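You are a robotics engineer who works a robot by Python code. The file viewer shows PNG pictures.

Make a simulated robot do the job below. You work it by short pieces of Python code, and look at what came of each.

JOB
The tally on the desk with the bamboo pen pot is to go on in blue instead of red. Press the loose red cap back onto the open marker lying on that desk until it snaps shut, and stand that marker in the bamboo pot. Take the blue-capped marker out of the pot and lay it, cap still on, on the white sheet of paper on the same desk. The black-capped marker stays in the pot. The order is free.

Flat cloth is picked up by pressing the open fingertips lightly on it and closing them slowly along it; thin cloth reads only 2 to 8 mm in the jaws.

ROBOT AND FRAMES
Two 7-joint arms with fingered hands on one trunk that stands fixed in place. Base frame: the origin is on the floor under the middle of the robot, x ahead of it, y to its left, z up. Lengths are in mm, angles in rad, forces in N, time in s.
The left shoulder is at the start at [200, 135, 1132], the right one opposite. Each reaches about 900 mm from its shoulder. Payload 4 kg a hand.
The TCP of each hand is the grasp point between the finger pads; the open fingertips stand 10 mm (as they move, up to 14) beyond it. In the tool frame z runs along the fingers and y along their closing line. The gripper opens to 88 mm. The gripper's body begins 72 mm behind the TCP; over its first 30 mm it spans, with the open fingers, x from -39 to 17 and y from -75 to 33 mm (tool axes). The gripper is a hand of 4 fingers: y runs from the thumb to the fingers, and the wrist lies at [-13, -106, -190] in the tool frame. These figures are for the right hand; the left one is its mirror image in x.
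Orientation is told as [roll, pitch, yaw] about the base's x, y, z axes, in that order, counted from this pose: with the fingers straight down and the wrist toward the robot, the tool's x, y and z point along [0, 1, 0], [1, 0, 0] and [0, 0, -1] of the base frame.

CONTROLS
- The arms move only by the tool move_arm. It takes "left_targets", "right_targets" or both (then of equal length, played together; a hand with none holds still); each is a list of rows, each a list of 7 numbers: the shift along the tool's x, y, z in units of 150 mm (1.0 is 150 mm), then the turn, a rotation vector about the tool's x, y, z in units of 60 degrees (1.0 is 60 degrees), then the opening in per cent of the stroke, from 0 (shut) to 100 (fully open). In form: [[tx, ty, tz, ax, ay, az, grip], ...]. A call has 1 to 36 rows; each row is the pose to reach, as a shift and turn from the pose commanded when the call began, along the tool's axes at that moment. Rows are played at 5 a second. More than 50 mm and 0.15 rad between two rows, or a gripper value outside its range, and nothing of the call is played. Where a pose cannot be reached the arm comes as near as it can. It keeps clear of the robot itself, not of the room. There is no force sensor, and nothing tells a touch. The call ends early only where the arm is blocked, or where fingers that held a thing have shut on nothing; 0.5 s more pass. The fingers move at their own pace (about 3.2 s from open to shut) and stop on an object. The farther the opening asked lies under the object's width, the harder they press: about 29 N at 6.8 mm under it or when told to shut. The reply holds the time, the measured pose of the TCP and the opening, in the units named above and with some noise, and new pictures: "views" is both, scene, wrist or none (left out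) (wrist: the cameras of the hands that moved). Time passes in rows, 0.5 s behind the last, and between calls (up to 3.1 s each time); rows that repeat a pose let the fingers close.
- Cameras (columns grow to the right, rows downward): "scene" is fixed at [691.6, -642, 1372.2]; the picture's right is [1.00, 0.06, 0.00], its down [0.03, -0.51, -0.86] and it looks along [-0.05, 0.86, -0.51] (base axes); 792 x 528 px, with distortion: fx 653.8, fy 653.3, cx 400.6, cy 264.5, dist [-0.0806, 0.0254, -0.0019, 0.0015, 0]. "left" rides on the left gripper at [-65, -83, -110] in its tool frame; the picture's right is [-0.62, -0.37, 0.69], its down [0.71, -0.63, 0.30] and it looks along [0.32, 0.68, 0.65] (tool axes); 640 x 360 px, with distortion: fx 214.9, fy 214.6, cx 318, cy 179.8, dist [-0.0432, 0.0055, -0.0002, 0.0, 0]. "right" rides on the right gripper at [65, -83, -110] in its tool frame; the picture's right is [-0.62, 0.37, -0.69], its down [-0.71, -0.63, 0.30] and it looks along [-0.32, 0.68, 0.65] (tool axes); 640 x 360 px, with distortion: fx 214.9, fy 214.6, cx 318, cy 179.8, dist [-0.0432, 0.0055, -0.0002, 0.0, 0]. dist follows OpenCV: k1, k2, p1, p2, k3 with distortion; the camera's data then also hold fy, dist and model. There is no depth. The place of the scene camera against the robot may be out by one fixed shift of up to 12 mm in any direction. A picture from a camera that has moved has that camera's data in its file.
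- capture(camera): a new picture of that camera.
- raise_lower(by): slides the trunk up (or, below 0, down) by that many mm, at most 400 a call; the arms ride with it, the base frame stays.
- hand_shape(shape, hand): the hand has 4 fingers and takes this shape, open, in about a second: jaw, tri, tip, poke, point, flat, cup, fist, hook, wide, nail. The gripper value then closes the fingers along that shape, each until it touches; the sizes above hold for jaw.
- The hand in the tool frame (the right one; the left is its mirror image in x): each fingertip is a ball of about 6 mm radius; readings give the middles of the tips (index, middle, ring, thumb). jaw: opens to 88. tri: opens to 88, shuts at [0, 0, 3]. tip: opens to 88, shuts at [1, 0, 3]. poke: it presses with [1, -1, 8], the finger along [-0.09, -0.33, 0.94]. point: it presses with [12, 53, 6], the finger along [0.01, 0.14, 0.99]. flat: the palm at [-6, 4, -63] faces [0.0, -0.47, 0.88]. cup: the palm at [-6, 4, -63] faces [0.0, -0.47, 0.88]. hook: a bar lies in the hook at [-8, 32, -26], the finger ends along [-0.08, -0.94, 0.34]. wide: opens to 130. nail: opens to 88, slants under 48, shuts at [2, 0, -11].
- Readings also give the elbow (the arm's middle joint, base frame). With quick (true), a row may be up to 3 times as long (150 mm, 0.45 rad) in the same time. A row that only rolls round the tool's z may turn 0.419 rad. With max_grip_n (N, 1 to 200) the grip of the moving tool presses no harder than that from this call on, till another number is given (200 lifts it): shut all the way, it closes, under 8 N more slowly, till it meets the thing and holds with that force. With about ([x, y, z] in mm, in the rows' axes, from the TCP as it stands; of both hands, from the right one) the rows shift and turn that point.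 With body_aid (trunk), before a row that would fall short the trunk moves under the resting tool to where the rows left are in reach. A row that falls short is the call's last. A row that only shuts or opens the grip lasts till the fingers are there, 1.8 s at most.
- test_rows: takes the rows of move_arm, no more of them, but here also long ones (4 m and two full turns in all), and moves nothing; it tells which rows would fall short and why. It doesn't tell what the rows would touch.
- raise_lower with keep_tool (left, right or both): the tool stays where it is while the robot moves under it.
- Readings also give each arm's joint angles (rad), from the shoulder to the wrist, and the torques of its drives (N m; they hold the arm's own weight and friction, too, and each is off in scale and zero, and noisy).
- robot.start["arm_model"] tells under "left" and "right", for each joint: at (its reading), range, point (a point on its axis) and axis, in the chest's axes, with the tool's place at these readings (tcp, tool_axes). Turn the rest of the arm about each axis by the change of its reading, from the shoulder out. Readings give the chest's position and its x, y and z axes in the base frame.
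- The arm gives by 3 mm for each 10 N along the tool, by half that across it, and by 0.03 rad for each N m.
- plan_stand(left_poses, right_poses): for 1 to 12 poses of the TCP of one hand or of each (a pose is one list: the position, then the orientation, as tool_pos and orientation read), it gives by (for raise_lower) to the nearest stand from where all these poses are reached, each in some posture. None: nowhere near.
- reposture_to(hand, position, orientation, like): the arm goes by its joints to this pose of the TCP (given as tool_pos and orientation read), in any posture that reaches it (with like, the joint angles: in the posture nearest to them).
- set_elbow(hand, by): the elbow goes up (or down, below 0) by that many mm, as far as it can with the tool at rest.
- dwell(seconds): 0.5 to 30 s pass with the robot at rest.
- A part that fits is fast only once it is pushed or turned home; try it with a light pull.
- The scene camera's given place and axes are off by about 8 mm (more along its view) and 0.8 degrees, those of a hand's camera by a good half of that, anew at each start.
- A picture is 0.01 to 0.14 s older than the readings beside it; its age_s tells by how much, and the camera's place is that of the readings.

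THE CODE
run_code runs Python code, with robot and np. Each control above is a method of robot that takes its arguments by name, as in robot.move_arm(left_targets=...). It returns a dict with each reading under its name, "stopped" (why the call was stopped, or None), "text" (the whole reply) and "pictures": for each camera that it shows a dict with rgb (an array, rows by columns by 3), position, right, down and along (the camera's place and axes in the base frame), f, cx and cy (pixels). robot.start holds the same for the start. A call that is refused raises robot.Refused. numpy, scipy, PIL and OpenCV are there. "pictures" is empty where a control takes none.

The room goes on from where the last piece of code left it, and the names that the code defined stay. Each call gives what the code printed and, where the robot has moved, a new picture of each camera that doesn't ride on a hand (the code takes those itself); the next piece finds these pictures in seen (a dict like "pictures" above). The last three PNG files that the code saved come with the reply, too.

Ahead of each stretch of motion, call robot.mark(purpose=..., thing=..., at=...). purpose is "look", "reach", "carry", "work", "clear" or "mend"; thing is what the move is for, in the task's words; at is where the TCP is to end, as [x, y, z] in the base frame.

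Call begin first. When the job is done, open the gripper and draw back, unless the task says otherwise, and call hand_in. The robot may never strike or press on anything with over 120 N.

Request:
begin()

```text
The code runs in /workdir/runs/start0.
time_s: 0.0
left_tool_pos: [578.3, 269.2, 1103.3]
left_orientation: [0.0, 0.001, 0.0]
left_grip_width: 87.5
left_shape: jaw
left_fingertips: [[-5.0, 48.6, 1.7], [8.2, 49.6, 2.5], [22.8, 49.5, -0.1], [-0.5, -49.2, 1.3]]
left_joint angles: [0.333, 0.047, -0.168, 2.295, 0.97, 0.367, -1.346]
left_joint torques: [-0.48, -8.14, 0.25, -5.31, 0.16, 0.0, 0.02]
left_elbow: [248.9, 159.8, 1490.7]
right_tool_pos: [520.4, -229.8, 1156.1]
right_orientation: [0.001, 0.003, 0.001]
right_grip_width: 87.3
right_shape: jaw
right_fingertips: [[5.1, 48.9, 3.0], [-8.8, 50.0, 2.6], [-22.8, 49.8, 0.1], [0.5, -49.7, 1.5]]
right_joint angles: [0.162, -0.25, -0.258, 2.384, 0.461, 0.443, -0.796]
right_joint torques: [0.34, -3.65, 0.67, -5.73, 0.18, -0.36, -0.09]
right_elbow: [142.2, -135.1, 1490.1]
trunk travel left (down, up): [-587.0, 183.0]
chest position: [201.0, 0.3, 1131.4]
chest axes: [[1.0, 0.0, -0.0011], [0.0, 1.0, 0.0], [0.0011, 0.0, 1.0]]
at 0 s; pictures: scene
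```

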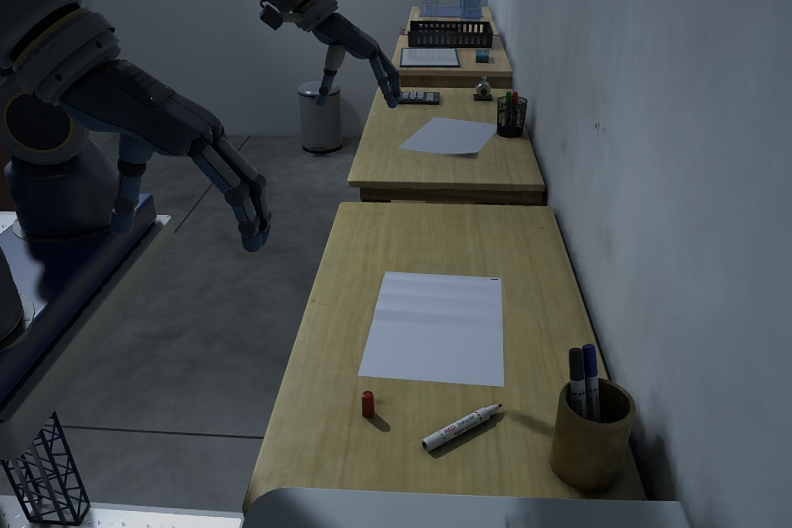

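```python
from PIL import Image
import cv2
print({k:v for k,v in robot.start.items() if k not in ('pictures','text')})
P={}
for c in ['scene','left','right']:
    r=robot.capture(camera=c)
    p=r['pictures'][c]; P[c]=p
    print(c,{k:v for k,v in p.items() if k!='rgb'})
    Image.fromarray(p['rgb']).save(f'{c}0.png')
im=Image.fromarray(P['scene']['rgb']).crop((330,320,660,510)).resize((1650,950),Image.BICUBIC); im.save('z.png')
for c in ['left','right']:
    Image.fromarray(P[c]['rgb']).resize((1280,720),Image.BICUBIC).save(f'{c}0b.png')
```

```text
{'stopped': None, 'time_s': 0.0, 'left_tool_pos': [578.3, 269.2, 1103.3], 'left_orientation': [0.0, 0.001, 0.0], 'left_grip_width': 87.5, 'left_shape': 'jaw', 'left_fingertips': [[-5.0, 48.6, 1.7], [8.2, 49.6, 2.5], [22.8, 49.5, -0.1], [-0.5, -49.2, 1.3]], 'left_joint angles': [0.333, 0.047, -0.168, 2.295, 0.97, 0.367, -1.346], 'left_joint torques': [-0.48, -8.14, 0.25, -5.31, 0.16, 0.0, 0.02], 'left_elbow': [248.9, 159.8, 1490.7], 'right_tool_pos': [520.4, -229.8, 1156.1], 'right_orientation': [0.001, 0.003, 0.001], 'right_grip_width': 87.3, 'right_shape': 'jaw', 'right_fingertips': [[5.1, 48.9, 3.0], [-8.8, 50.0, 2.6], [-22.8, 49.8, 0.1], [0.5, -49.7, 1.5]], 'right_joint angles': [0.162, -0.25, -0.258, 2.384, 0.461, 0.443, -0.796], 'right_joint torques': [0.34, -3.65, 0.67, -5.73, 0.18, -0.36, -0.09], 'right_elbow': [142.2, -135.1, 1490.1], 'trunk travel left (down, up)': [-587.0, 183.0], 'chest position': [201.0, 0.3, 1131.4], 'chest axes': [[1.0, 0.0, -0.0011], [0.0, 1.0, 0.0], [0.0011, 0.0, 1.0]], 'arm_model': {'left': {'at': [0.33301, 0.048, -0.16755, 2.29581, 0.97058, 0.36565, -1.34547], 'range': [[-2.16421, 2.16421], [-1.46608, 2.05949], [-2.56563, 2.56563], [0.03491, 2.56563], [-2.86234, 2.86234], [-2.00713, 2.00713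], [-3.00197, 3.00197]], 'point': [[-1.0, 135.0, -149.5], [-1.2, 135.0, 0.5], [3.6, 136.6, 108.5], [47.2, 158.3, 358.8], [134.0, 206.2, 314.0], [270.2, 281.9, 162.5], [312.4, 281.9, 106.7]], 'axis': [[-0.0011, 0.0, 1.0], [-0.3269, 0.9451, -0.0003], [-0.0443, -0.0156, -0.9989], [-0.4797, 0.8774, 0.0075], [-0.6266, -0.3486, 0.697], [-0.7778, 0.2235, -0.5874], [-0.6027, 0.0, 0.798]], 'slides': [False, False, False, False, False, False, False], 'tcp': [376.3, 269.3, -27.1], 'tool_axes': [[0.0, 1.0, 0.0], [1.0, 0.0, 0.0011], [0.0011, 0.0, -1.0]]}, 'right': {'at': [0.16301, -0.24993, -0.25883, 2.38464, 0.46024, 0.44419, -0.795], 'range': [[-2.16421, 2.16421], [-1.46608, 2.05949], [-2.56563, 2.56563], [0.03491, 2.56563], [-2.86234, 2.86234], [-2.00713, 2.00713], [-3.00197, 3.00197]], 'point': [[-1.0, -135.0, -149.5], [-1.2, -135.0, 0.5], [-27.7, -130.7, 105.2], [-56.9, -135.6, 358.5], [40.8, -176.8, 334.4], [211.3, -243.5, 217.2], [253.4, -243.5, 161.3]], 'axis': [[0.0011, 0.0, -1.0], [0.1623, 0.9867, 0.0002], [-0.2451, 0.0401, 0.9687], [0.4015, 0.9136, 0.0637], [0.7842, -0.307, -0.5393], [0.5699, 0.7002, 0.4301], [0.6025, -0.0002, -0.7981]], 'slides': [False, False, False, False, False, False, False], 'tcp': [317.3, -231.0, 27.5], 'tool_axes': [[0.0002, 1.0, -0.0001], [1.0, -0.0002, 0.0009], [0.0009, -0.0001, -1.0]]}}}
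scene {'position': array([ 691.6, -642. , 1372.2]), 'right': array([0.9984, 0.0573, 0.    ]), 'down': array([ 0.0292, -0.5089, -0.8603]), 'along': array([-0.0493,  0.8589, -0.5098]), 'f': 653.8, 'cx': 400.6, 'cy': 264.5, 'fy': 653.3, 'dist': array([-0.0806,  0.0254, -0.0019,  0.0015,  0.    ]), 'model': 'radial', 'age_s': 0.048}
left {'position': array([ 496.2,  204.7, 1212.1]), 'right': array([-0.3689, -0.6194, -0.693 ]), 'down': array([-0.6304,  0.7146, -0.3032]), 'along': array([ 0.6831,  0.3249, -0.6541]), 'f': 214.9, 'cx': 318.0, 'cy': 179.8, 'fy': 214.6, 'dist': array([-0.0432,  0.0055, -0.0002,  0.    ,  0.    ]), 'model': 'radial', 'age_s': 0.027}
right {'position': array([ 436.4, -166.4, 1266.3]), 'right': array([ 0.3681, -0.6204,  0.6926]), 'down': array([-0.6308, -0.7138, -0.3043]), 'along': array([ 0.6832, -0.3249, -0.654 ]), 'f': 214.9, 'cx': 318.0, 'cy': 179.8, 'fy': 214.6, 'dist': array([-0.0432,  0.0055, -0.0002,  0.    ,  0.    ]), 'model': 'radial', 'age_s': 0.037}
at 0 s; pictures: z.png, left0b.png, right0b.png
```

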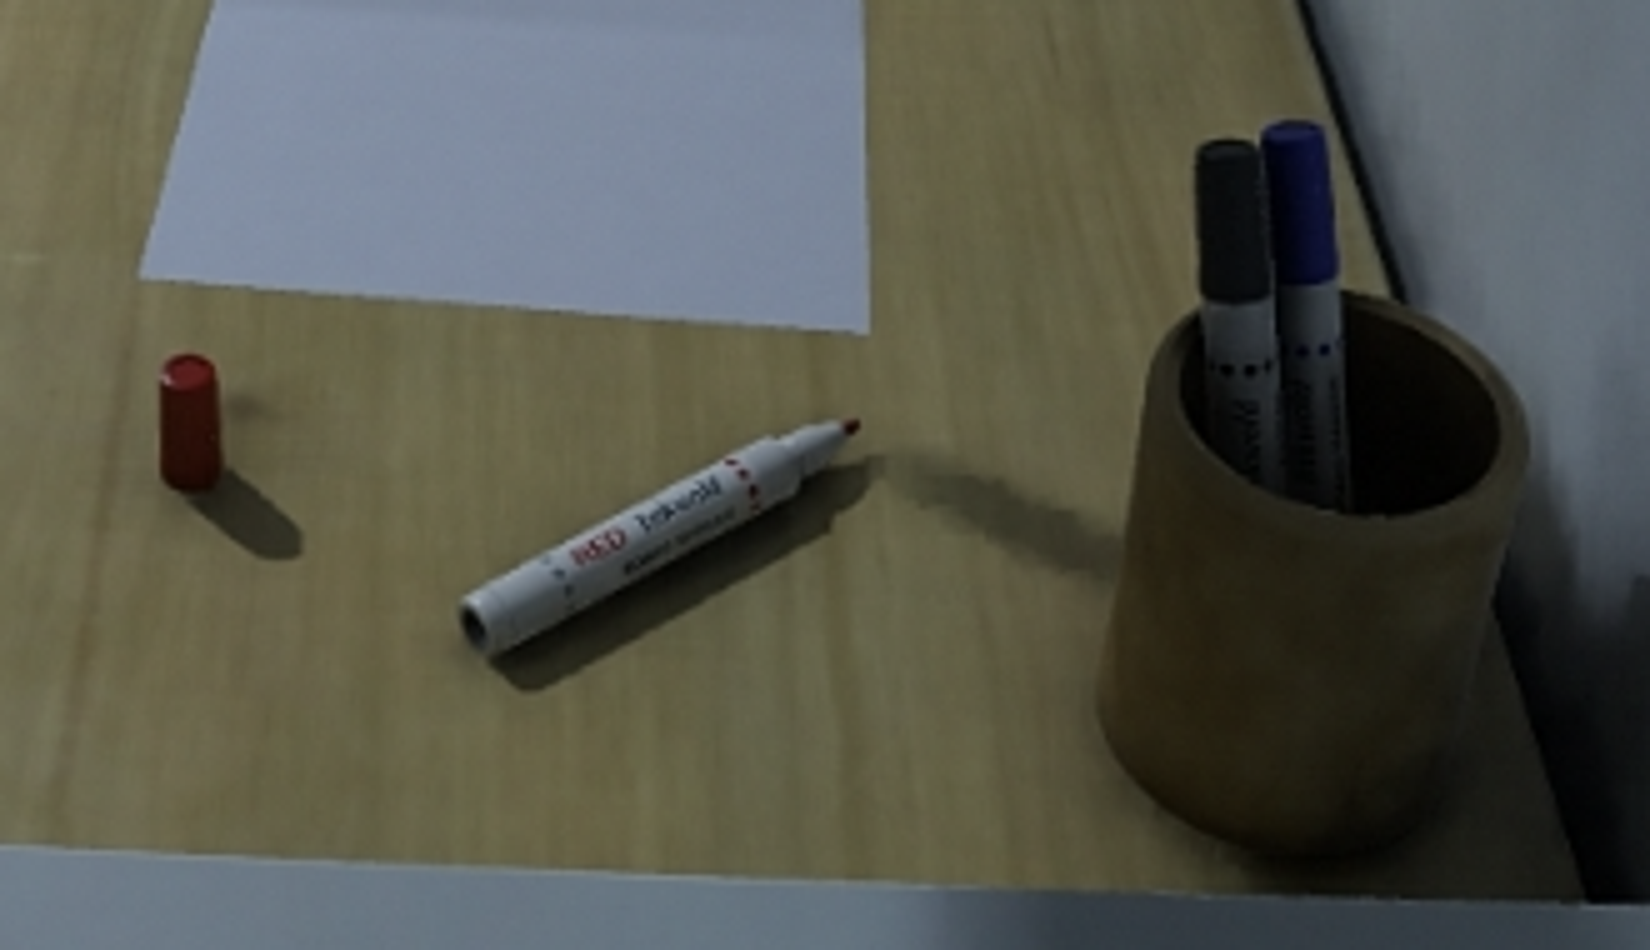

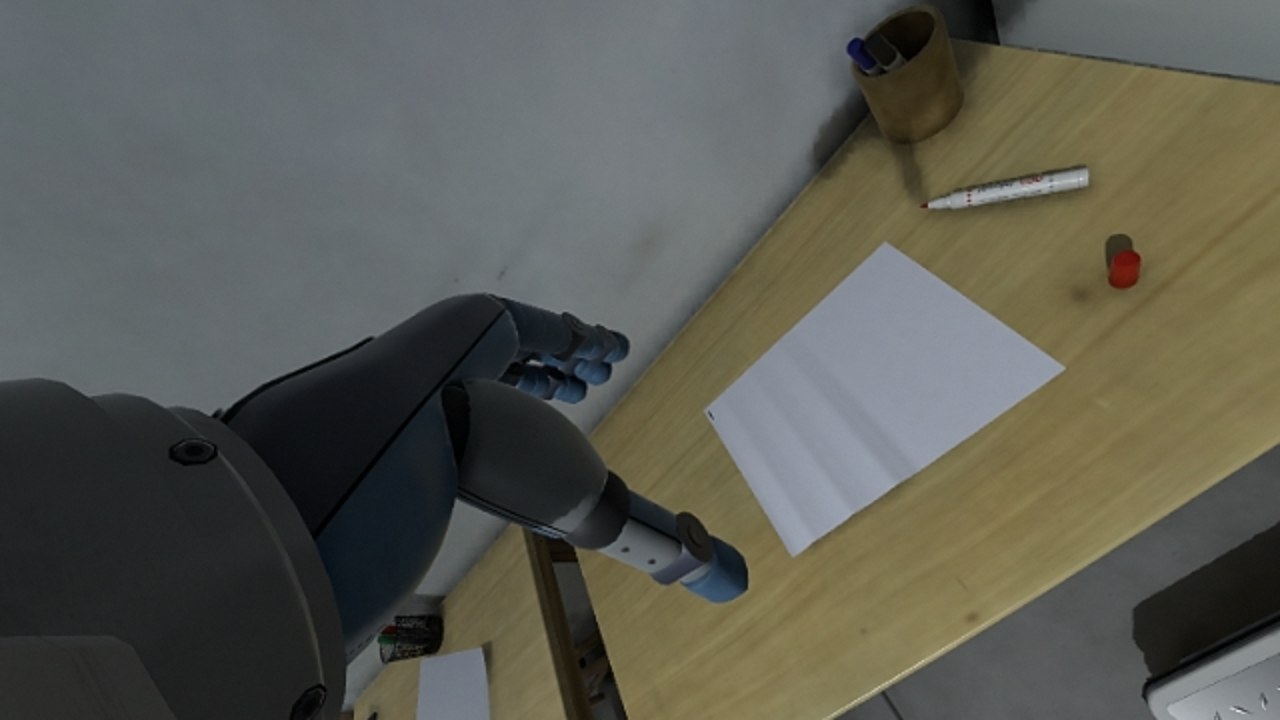

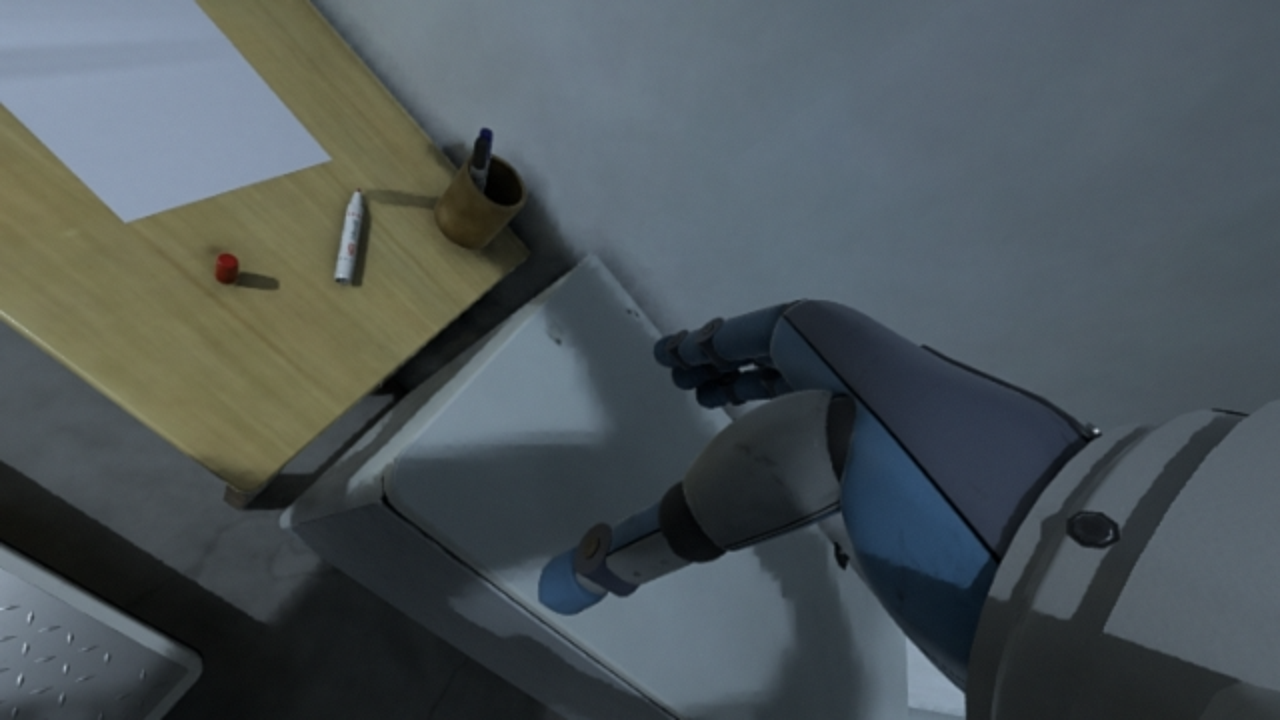

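```python
from PIL import ImageDraw
from scipy.spatial.transform import Rotation as Rot
def zoom(p,box,s,name,grid=10,pts=None,gamma=1.0):
    a=p['rgb']
    if gamma!=1.0: a=(255*(a/255.)**gamma).astype(np.uint8)
    im=Image.fromarray(a).crop(box).resize(((box[2]-box[0])*s,(box[3]-box[1])*s),Image.BICUBIC)
    d=ImageDraw.Draw(im)
    if grid:
        for x in range(-(-box[0]//grid)*grid,box[2],grid):
            X=(x-box[0]+.5)*s; d.line([X,0,X,8],fill=(255,255,0)); d.text((X+2,8),str(x),fill=(255,255,0))
        for y in range(-(-box[1]//grid)*grid,box[3],grid):
            Y=(y-box[1]+.5)*s; d.line([0,Y,8,Y],fill=(255,255,0)); d.text((10,Y-5),str(y),fill=(255,255,0))
    if pts is not None:
        for q in pts:
            X=(q[0]-box[0]+.5)*s;Y=(q[1]-box[1]+.5)*s
            d.ellipse([X-2,Y-2,X+2,Y+2],fill=(0,255,0))
    if name: im.save(name)
    return im
def camR(p):
    R=np.array([p['right'],p['down'],p['along']]).T
    U,_,Vt=np.linalg.svd(R); return U@Vt
def K(p): return np.array([[p['f'],0,p['cx']],[0,p['fy'],p['cy']],[0,0,1]])
def ray(p,uv):
    x=cv2.undistortPointsIter(np.array([[uv]],float),K(p),np.array(p['dist']),None,None,(3,50,1e-9))[0,0]
    d=camR(p)@np.array([x[0],x[1],1]); return np.array(p['position'],float),d/np.linalg.norm(d)
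def proj(p,X):
    X=np.atleast_2d(np.array(X,float)); Y=(X-p['position'])@camR(p)
    uv,_=cv2.projectPoints(Y,np.zeros(3),np.zeros(3),K(p),np.array(p['dist'])); return uv[:,0].squeeze()
def tri(obs):
    A=np.zeros((3,3));b=np.zeros(3);rs=[ray(p,uv) for p,uv in obs]
    for o,d in rs:
        M=np.eye(3)-np.outer(d,d);A+=M;b+=M@o
    X=np.linalg.solve(A,b)
    return X,[round(float(np.linalg.norm(np.cross(X-o,d))),1) for o,d in rs]
def onz(p,uv,z):
    o,d=ray(p,uv); return o+d*(z-o[2])/d[2]
np.set_printoptions(precision=2,suppress=True)
zoom(P['left'],(400,0,600,200),6,'a.png',gamma=.7)
zoom(P['right'],(50,40,280,160),7,'b.png',gamma=.7)
zoom(P['scene'],(530,330,660,500),7,'c.png',gamma=.6)
```

```text
at 0 s; pictures: a.png, b.png, c.png
```

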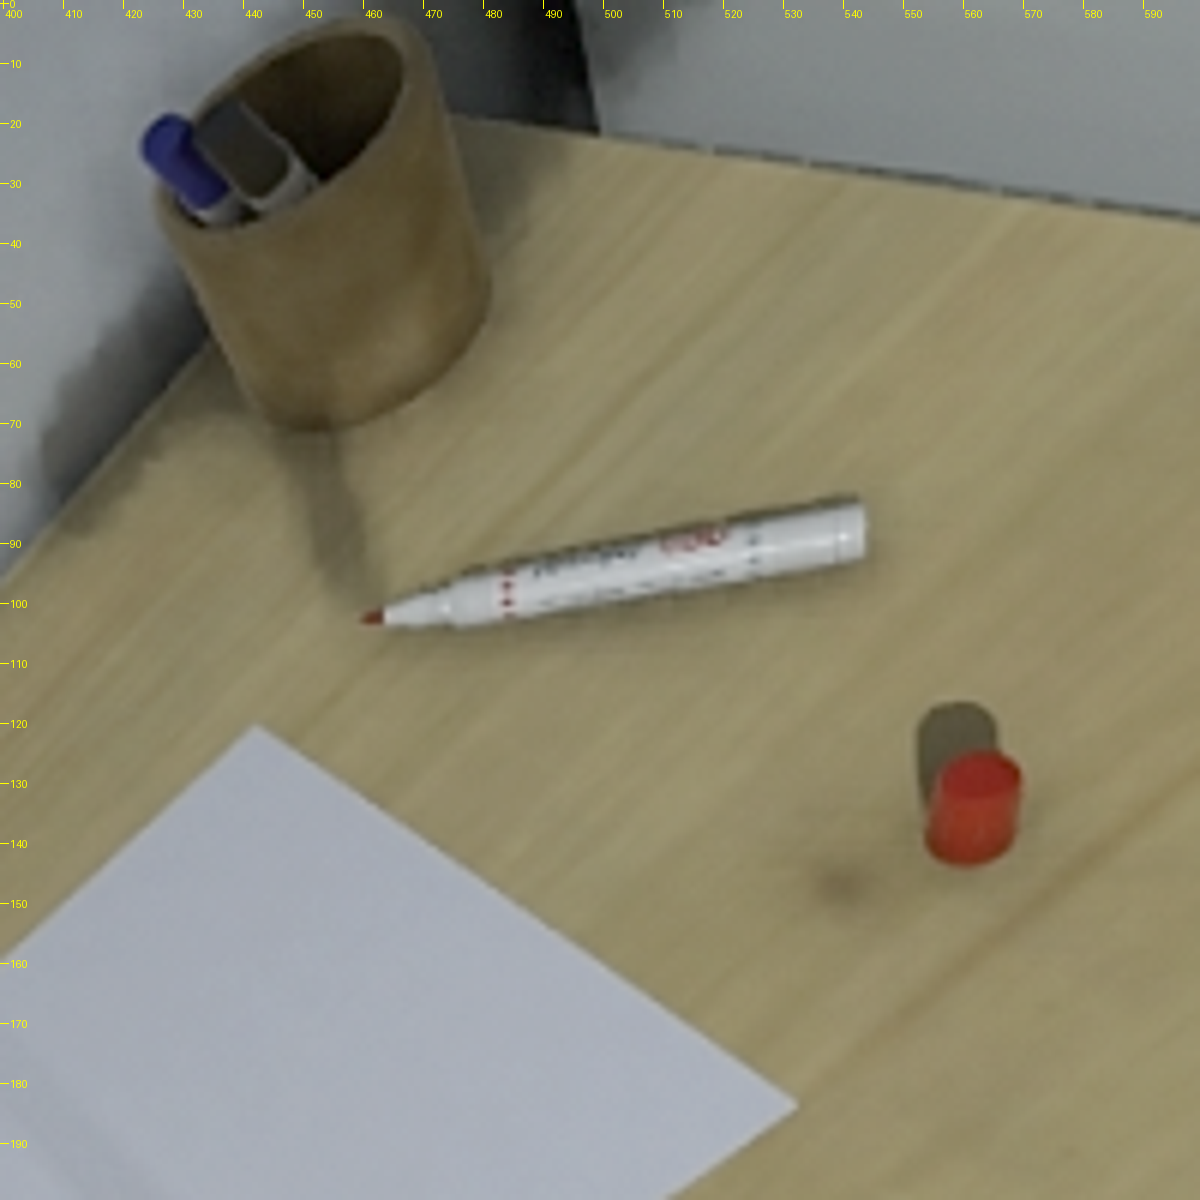

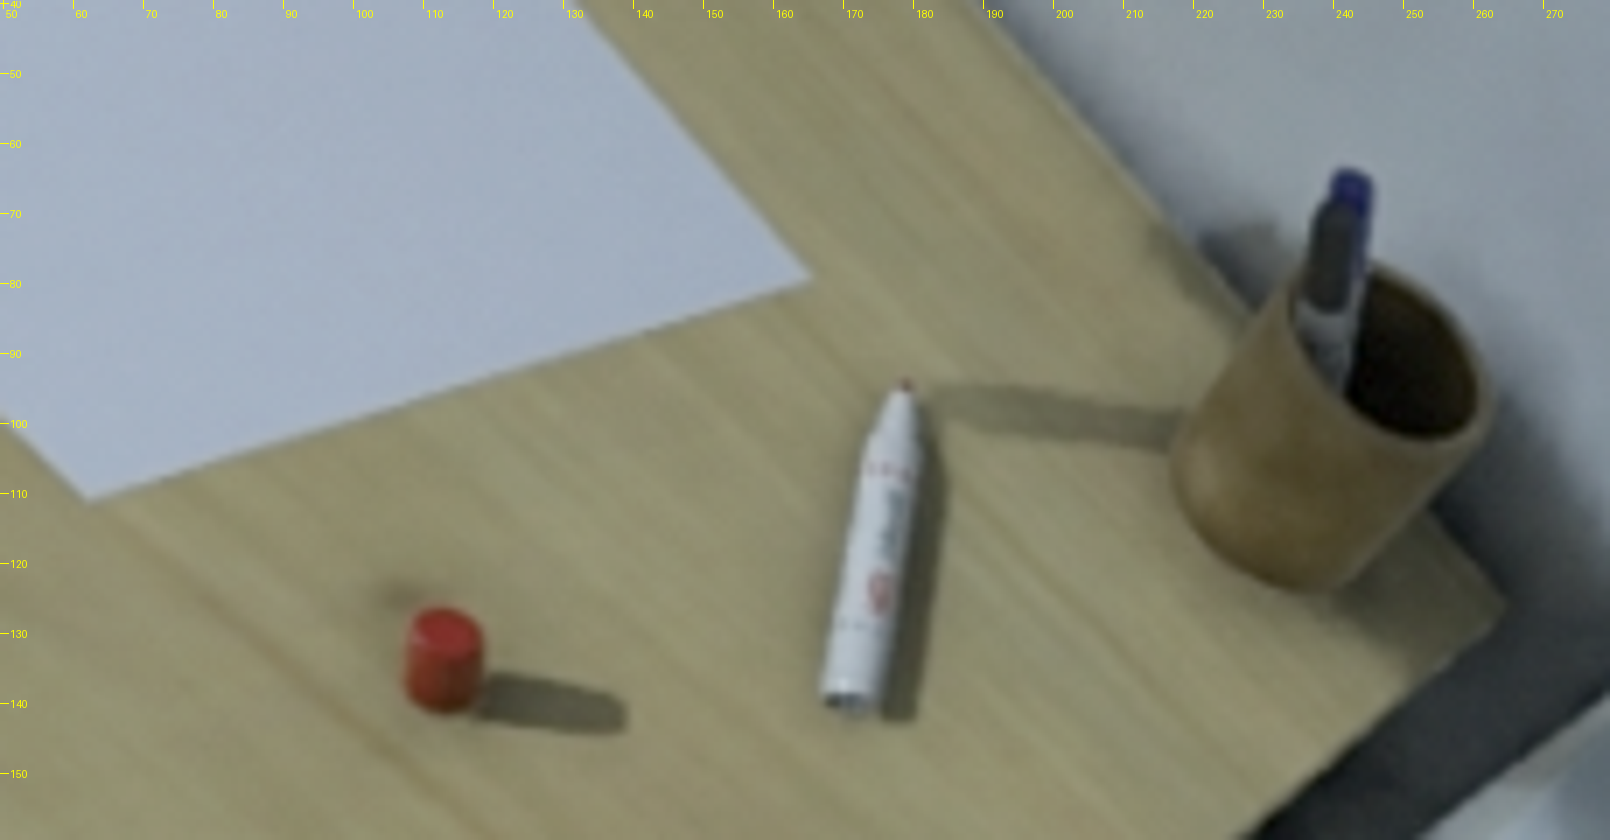

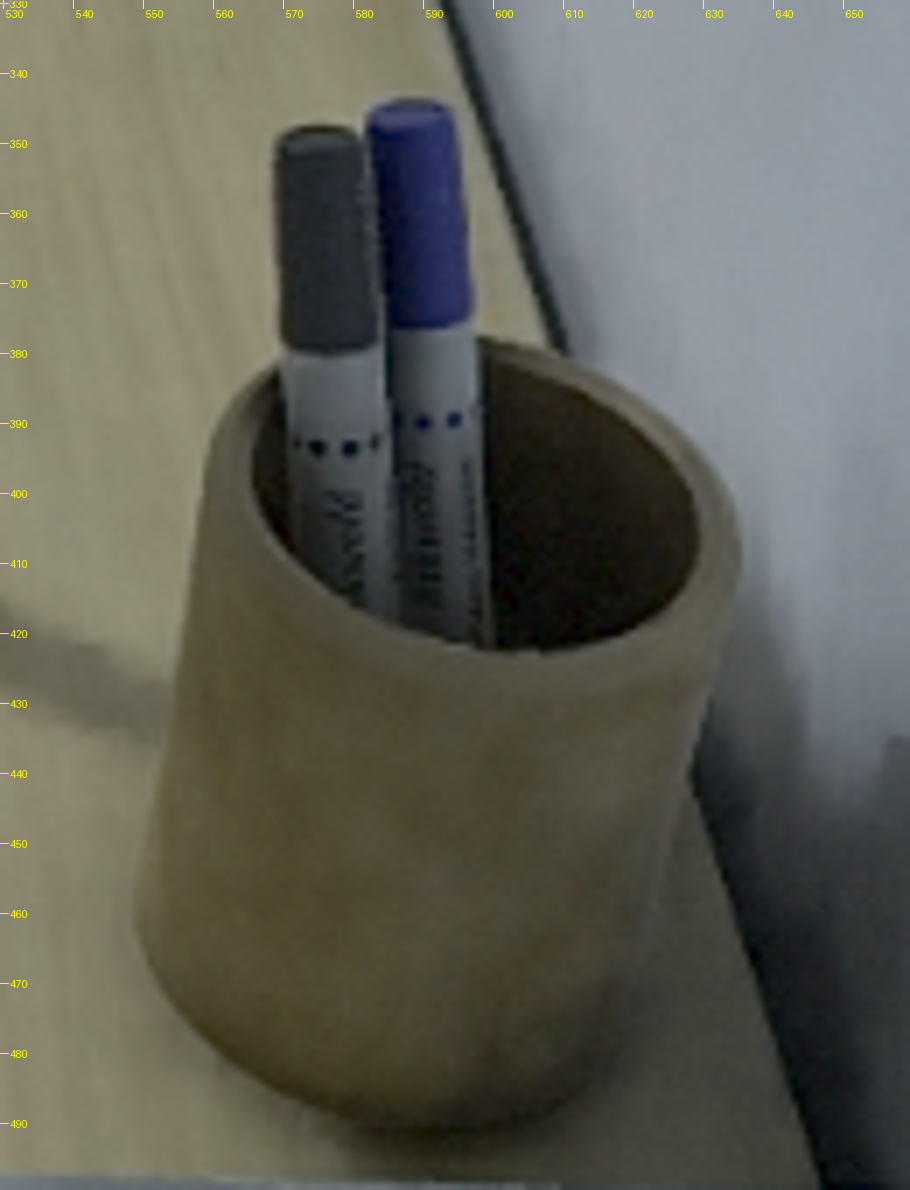

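```python
S,L,Rr=P['scene'],P['left'],P['right']
pts={'pNL':[(357.3,374.9),(532.8,183.5),(62.1,111.4)],
'pNR':[(503.3,386.1),(442.2,120.0),(165.9,79.6)],
'captop':[(367.1,393.5),(563,128.7),(113.1,129.8)],
'capbot':[(367.9,414.5),(560.8,139.2),(112.8,137.8)],
'tip':[(501.3,404.3),(459.5,102.8),(179.1,93.6)],
'back':[(424.3,445.1),(543.8,87.5),(170.4,140.2)],
'blue':[(588.1,345.5),(427,22),(242.6,65.2)],
'black':[(574.9,349.2),(435.8,19.5),(240.2,69.8)],
'knot':[(378.5,400.5),(539.8,147.2),(107.4,124.5)],
'pFL':[(385,271),(396.5,278),None],'pFR':[(501.5,277.5),(351.5,205),None]}
for k,v in pts.items():
    obs=[(p,u) for p,u in zip((S,L,Rr),v) if u]
    print(k,*tri(obs), tri(obs[1:])[0] if len(obs)==3 else '')
zoom(S,(340,260,520,470),6,'a.png',gamma=.7)
zoom(S,(90,0,420,270),4,'b.png',gamma=.5)
zoom(L,(230,140,420,310),6,'c.png',gamma=.6)
```

```text
pNL [591.61  95.92 741.37] [6.5, 4.8, 5.7] [597.63  97.17 729.47]
pNR [804.37  83.16 742.17] [6.0, 5.6, 6.9] [817.83  84.24 726.93]
captop [615.11  16.21 777.91] [6.4, 5.1, 4.8] [621.4   15.91 767.82]
capbot [615.84  16.23 740.54] [7.0, 5.0, 5.0] [622.25  16.24 730.65]
tip [798.04  37.26 749.8 ] [6.5, 5.7, 6.4] [810.63  37.25 736.4 ]
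back [693.71 -45.48 750.15] [6.1, 5.8, 4.6] [701.93 -47.1  739.07]
blue [882.99 -17.84 896.51] [4.6, 5.1, 6.3] [897.15 -19.87 886.76]
black [866.5  -24.95 896.3 ] [4.9, 5.4, 6.0] [880.12 -27.01 886.87]
knot [627.46  42.3  742.65] [6.2, 4.5, 5.4] [633.84  42.55 732.31]
pFL [605.97 393.54 744.08] [3.1, 3.1] 
pFR [819.72 388.2  740.68] [1.9, 1.9]
at 0 s; pictures: a.png, b.png, c.png
```

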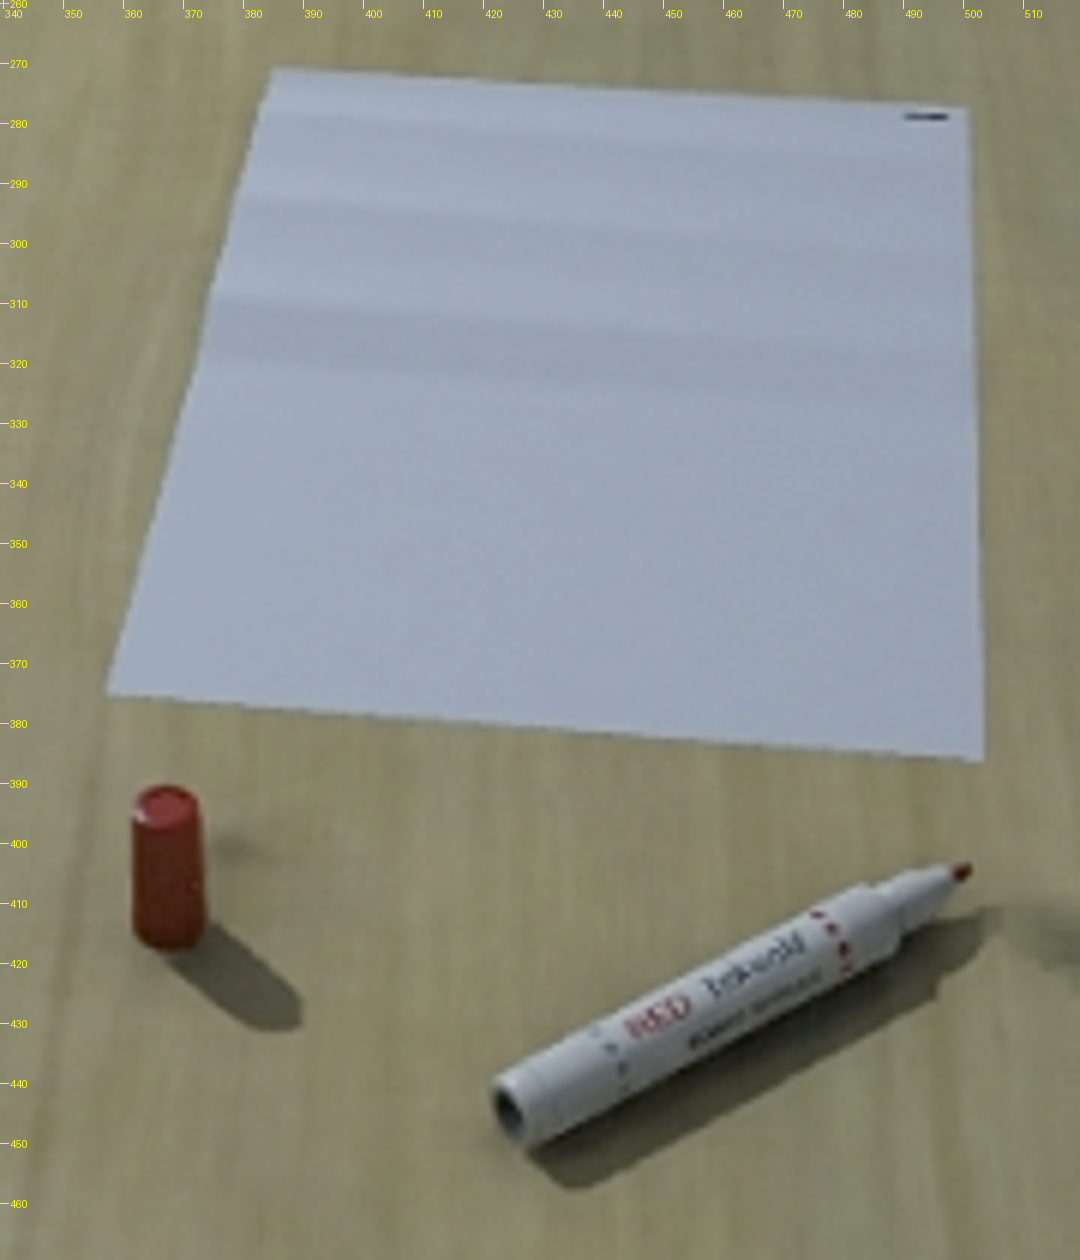

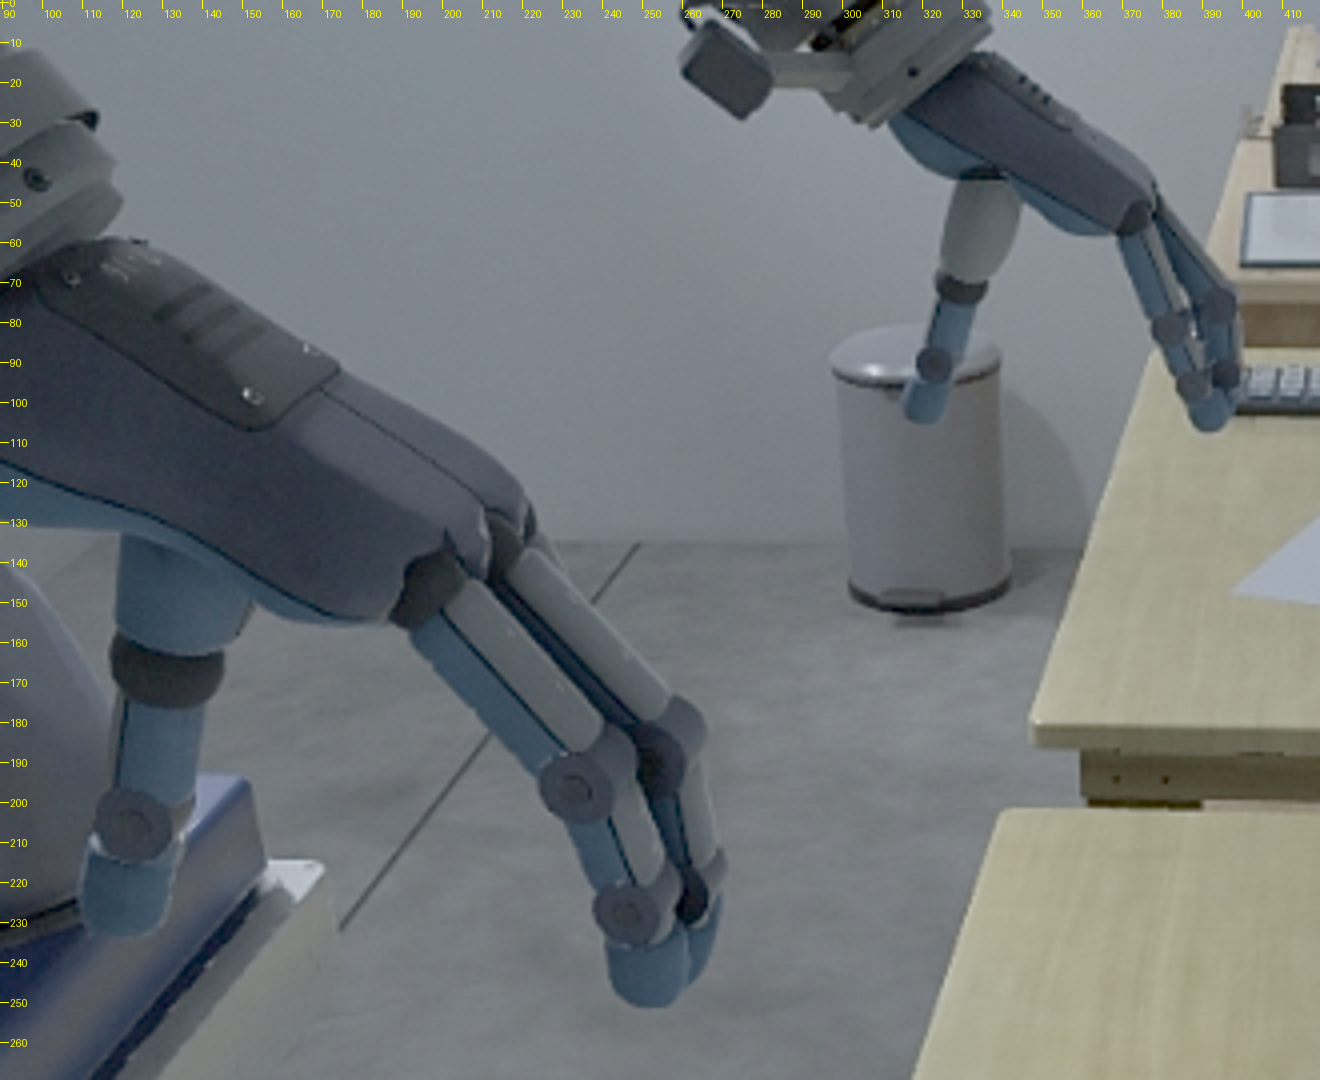

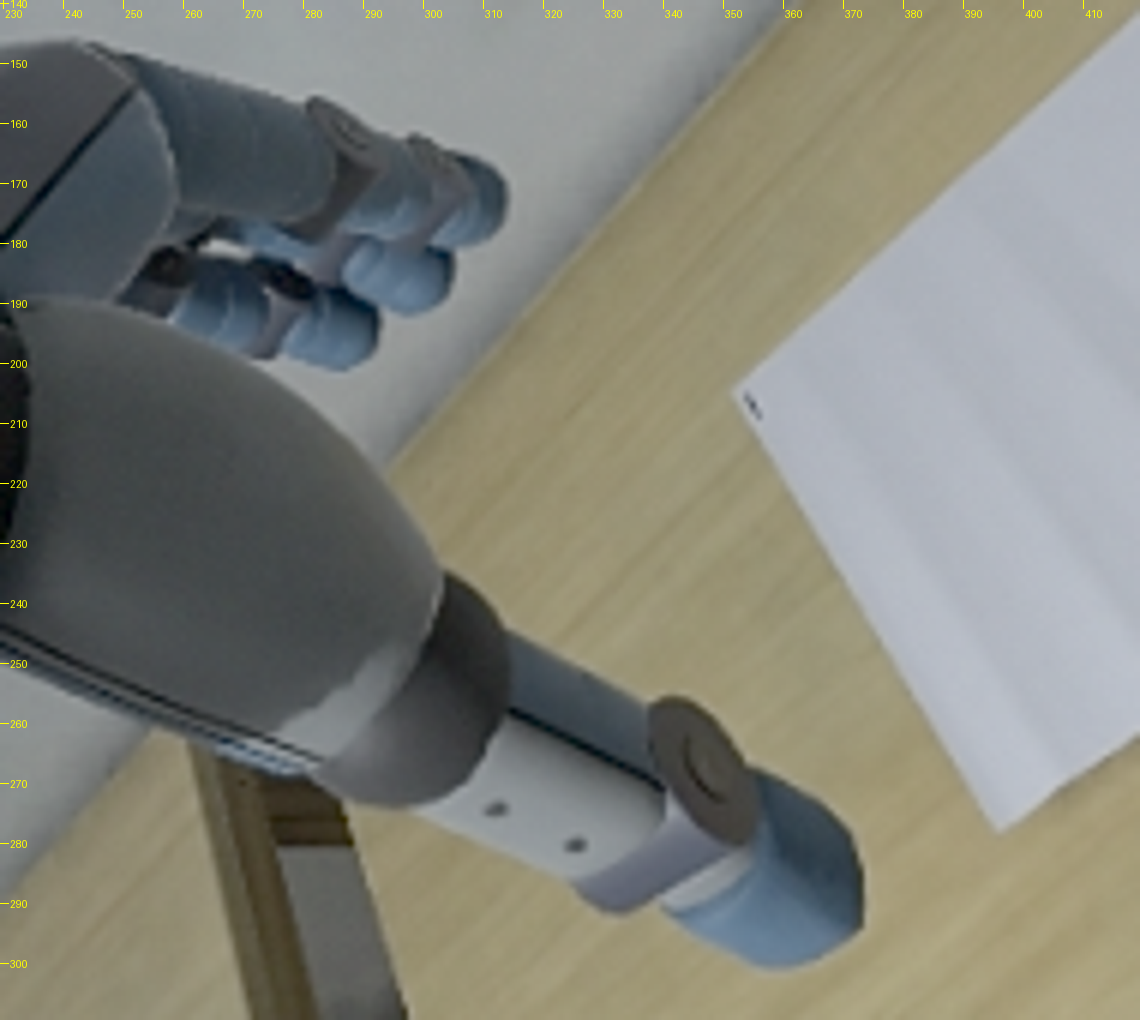

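```python
R0=np.array([[0,1,0],[1,0,0],[0,0,-1.]]).T
def ori2R(o): return Rot.from_euler('xyz',o).as_matrix()@R0
def R2ori(R): return Rot.from_matrix(R@R0.T).as_euler('xyz')
def pose(r,h): return np.array(r[h+'_tool_pos'],float),ori2R(r[h+'_orientation'])
def tips(r,h):
    t,R=pose(r,h); return np.array(r[h+'_fingertips'])@R.T+t
rs=[robot.capture(camera='scene') for i in range(6)]
print(rs[0].keys())
for r in rs: print(r['time_s'],r.get('left_tool_pos'),r.get('left_orientation'),r.get('right_tool_pos'),r.get('right_orientation'))
for i in range(3):
    r=robot.capture(camera='left');p=r['pictures']['left'];print(p['position'],p['right'].tolist())
r0=robot.start
T=np.vstack([tips(r0,'left'),tips(r0,'right')])
def circ(p,X,rad,n=24):
    v=X-p['position'];v=v/np.linalg.norm(v);a=np.cross(v,[0,0,1.]);a/=np.linalg.norm(a);b=np.cross(v,a)
    return proj(p,[X+rad*(np.cos(t)*a+np.sin(t)*b) for t in np.linspace(0,2*np.pi,n,endpoint=False)])
zoom(S,(90,70,420,270),5,'a.png',gamma=.5,pts=np.vstack([circ(S,x,6) for x in T]))
zoom(L,(250,140,400,310),6,'b.png',gamma=.6,pts=np.vstack([circ(L,x,6) for x in T[:4]]))
zoom(Rr,(250,140,400,310),6,'c.png',gamma=.6,pts=np.vstack([circ(Rr,x,6) for x in T[4:]]))
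for h,p in (('left',L),('right',Rr)):
    t,R=pose(r0,h); print(R.T@(p['position']-t), (R.T@camR(p)).round(4).tolist())
```

```text
dict_keys(['stopped', 'text', 'taken', 'pictures'])
Traceback (most recent call last):
  File "code4", line 10, in <module>
    for r in rs: print(r['time_s'],r.get('left_tool_pos'),r.get('left_orientation'),r.get('right_tool_pos'),r.get('right_orientation'))
                       ~^^^^^^^^^^
KeyError: 'time_s'
at 0 s; pictures: none, as the robot has not moved
```

```python
print(rs[0]['text'],rs[0]['taken'])
for i in range(3):
    r=robot.capture(camera='left');p=r['pictures']['left'];print(p['position'],p['right'].tolist(), np.abs(p['rgb'].astype(int)-L['rgb']).mean())
r0=robot.start
T=np.vstack([tips(r0,'left'),tips(r0,'right')])
def circ(p,X,rad,n=24):
    v=X-p['position'];v=v/np.linalg.norm(v);a=np.cross(v,[0,0,1.]);a/=np.linalg.norm(a);b=np.cross(v,a)
    return proj(p,[X+rad*(np.cos(t)*a+np.sin(t)*b) for t in np.linspace(0,2*np.pi,n,endpoint=False)])
zoom(S,(90,70,420,270),5,'a.png',gamma=.5,pts=np.vstack([circ(S,x,6) for x in T]))
zoom(L,(250,140,400,310),6,'b.png',gamma=.6,pts=np.vstack([circ(L,x,6) for x in T[:4]]))
zoom(Rr,(250,140,400,310),6,'c.png',gamma=.6,pts=np.vstack([circ(Rr,x,6) for x in T[4:]]))
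for h,p in (('left',L),('right',Rr)):
    t,R=pose(r0,h); print(R.T@(p['position']-t), (R.T@camR(p)).round(4).tolist())
```

```text
taken 
[ 496.2  204.7 1212.1] [-0.3689, -0.6194, -0.693] 9.316980613425926
[ 496.2  204.7 1212.1] [-0.3689, -0.6194, -0.693] 6.072931134259259
[ 496.2  204.7 1212.1] [-0.3689, -0.6194, -0.693] 0.9238946759259259
[ -64.5   -82.21 -108.72] [[-0.6194, 0.7146, 0.325], [-0.3682, -0.63, 0.6837], [0.6933, 0.3039, 0.6534]]
[  63.59  -84.27 -109.88] [[-0.6201, -0.7135, -0.3262], [0.3653, -0.6306, 0.6848], [-0.6943, 0.3054, 0.6516]]
at 0 s; pictures: a.png, b.png, c.png
```

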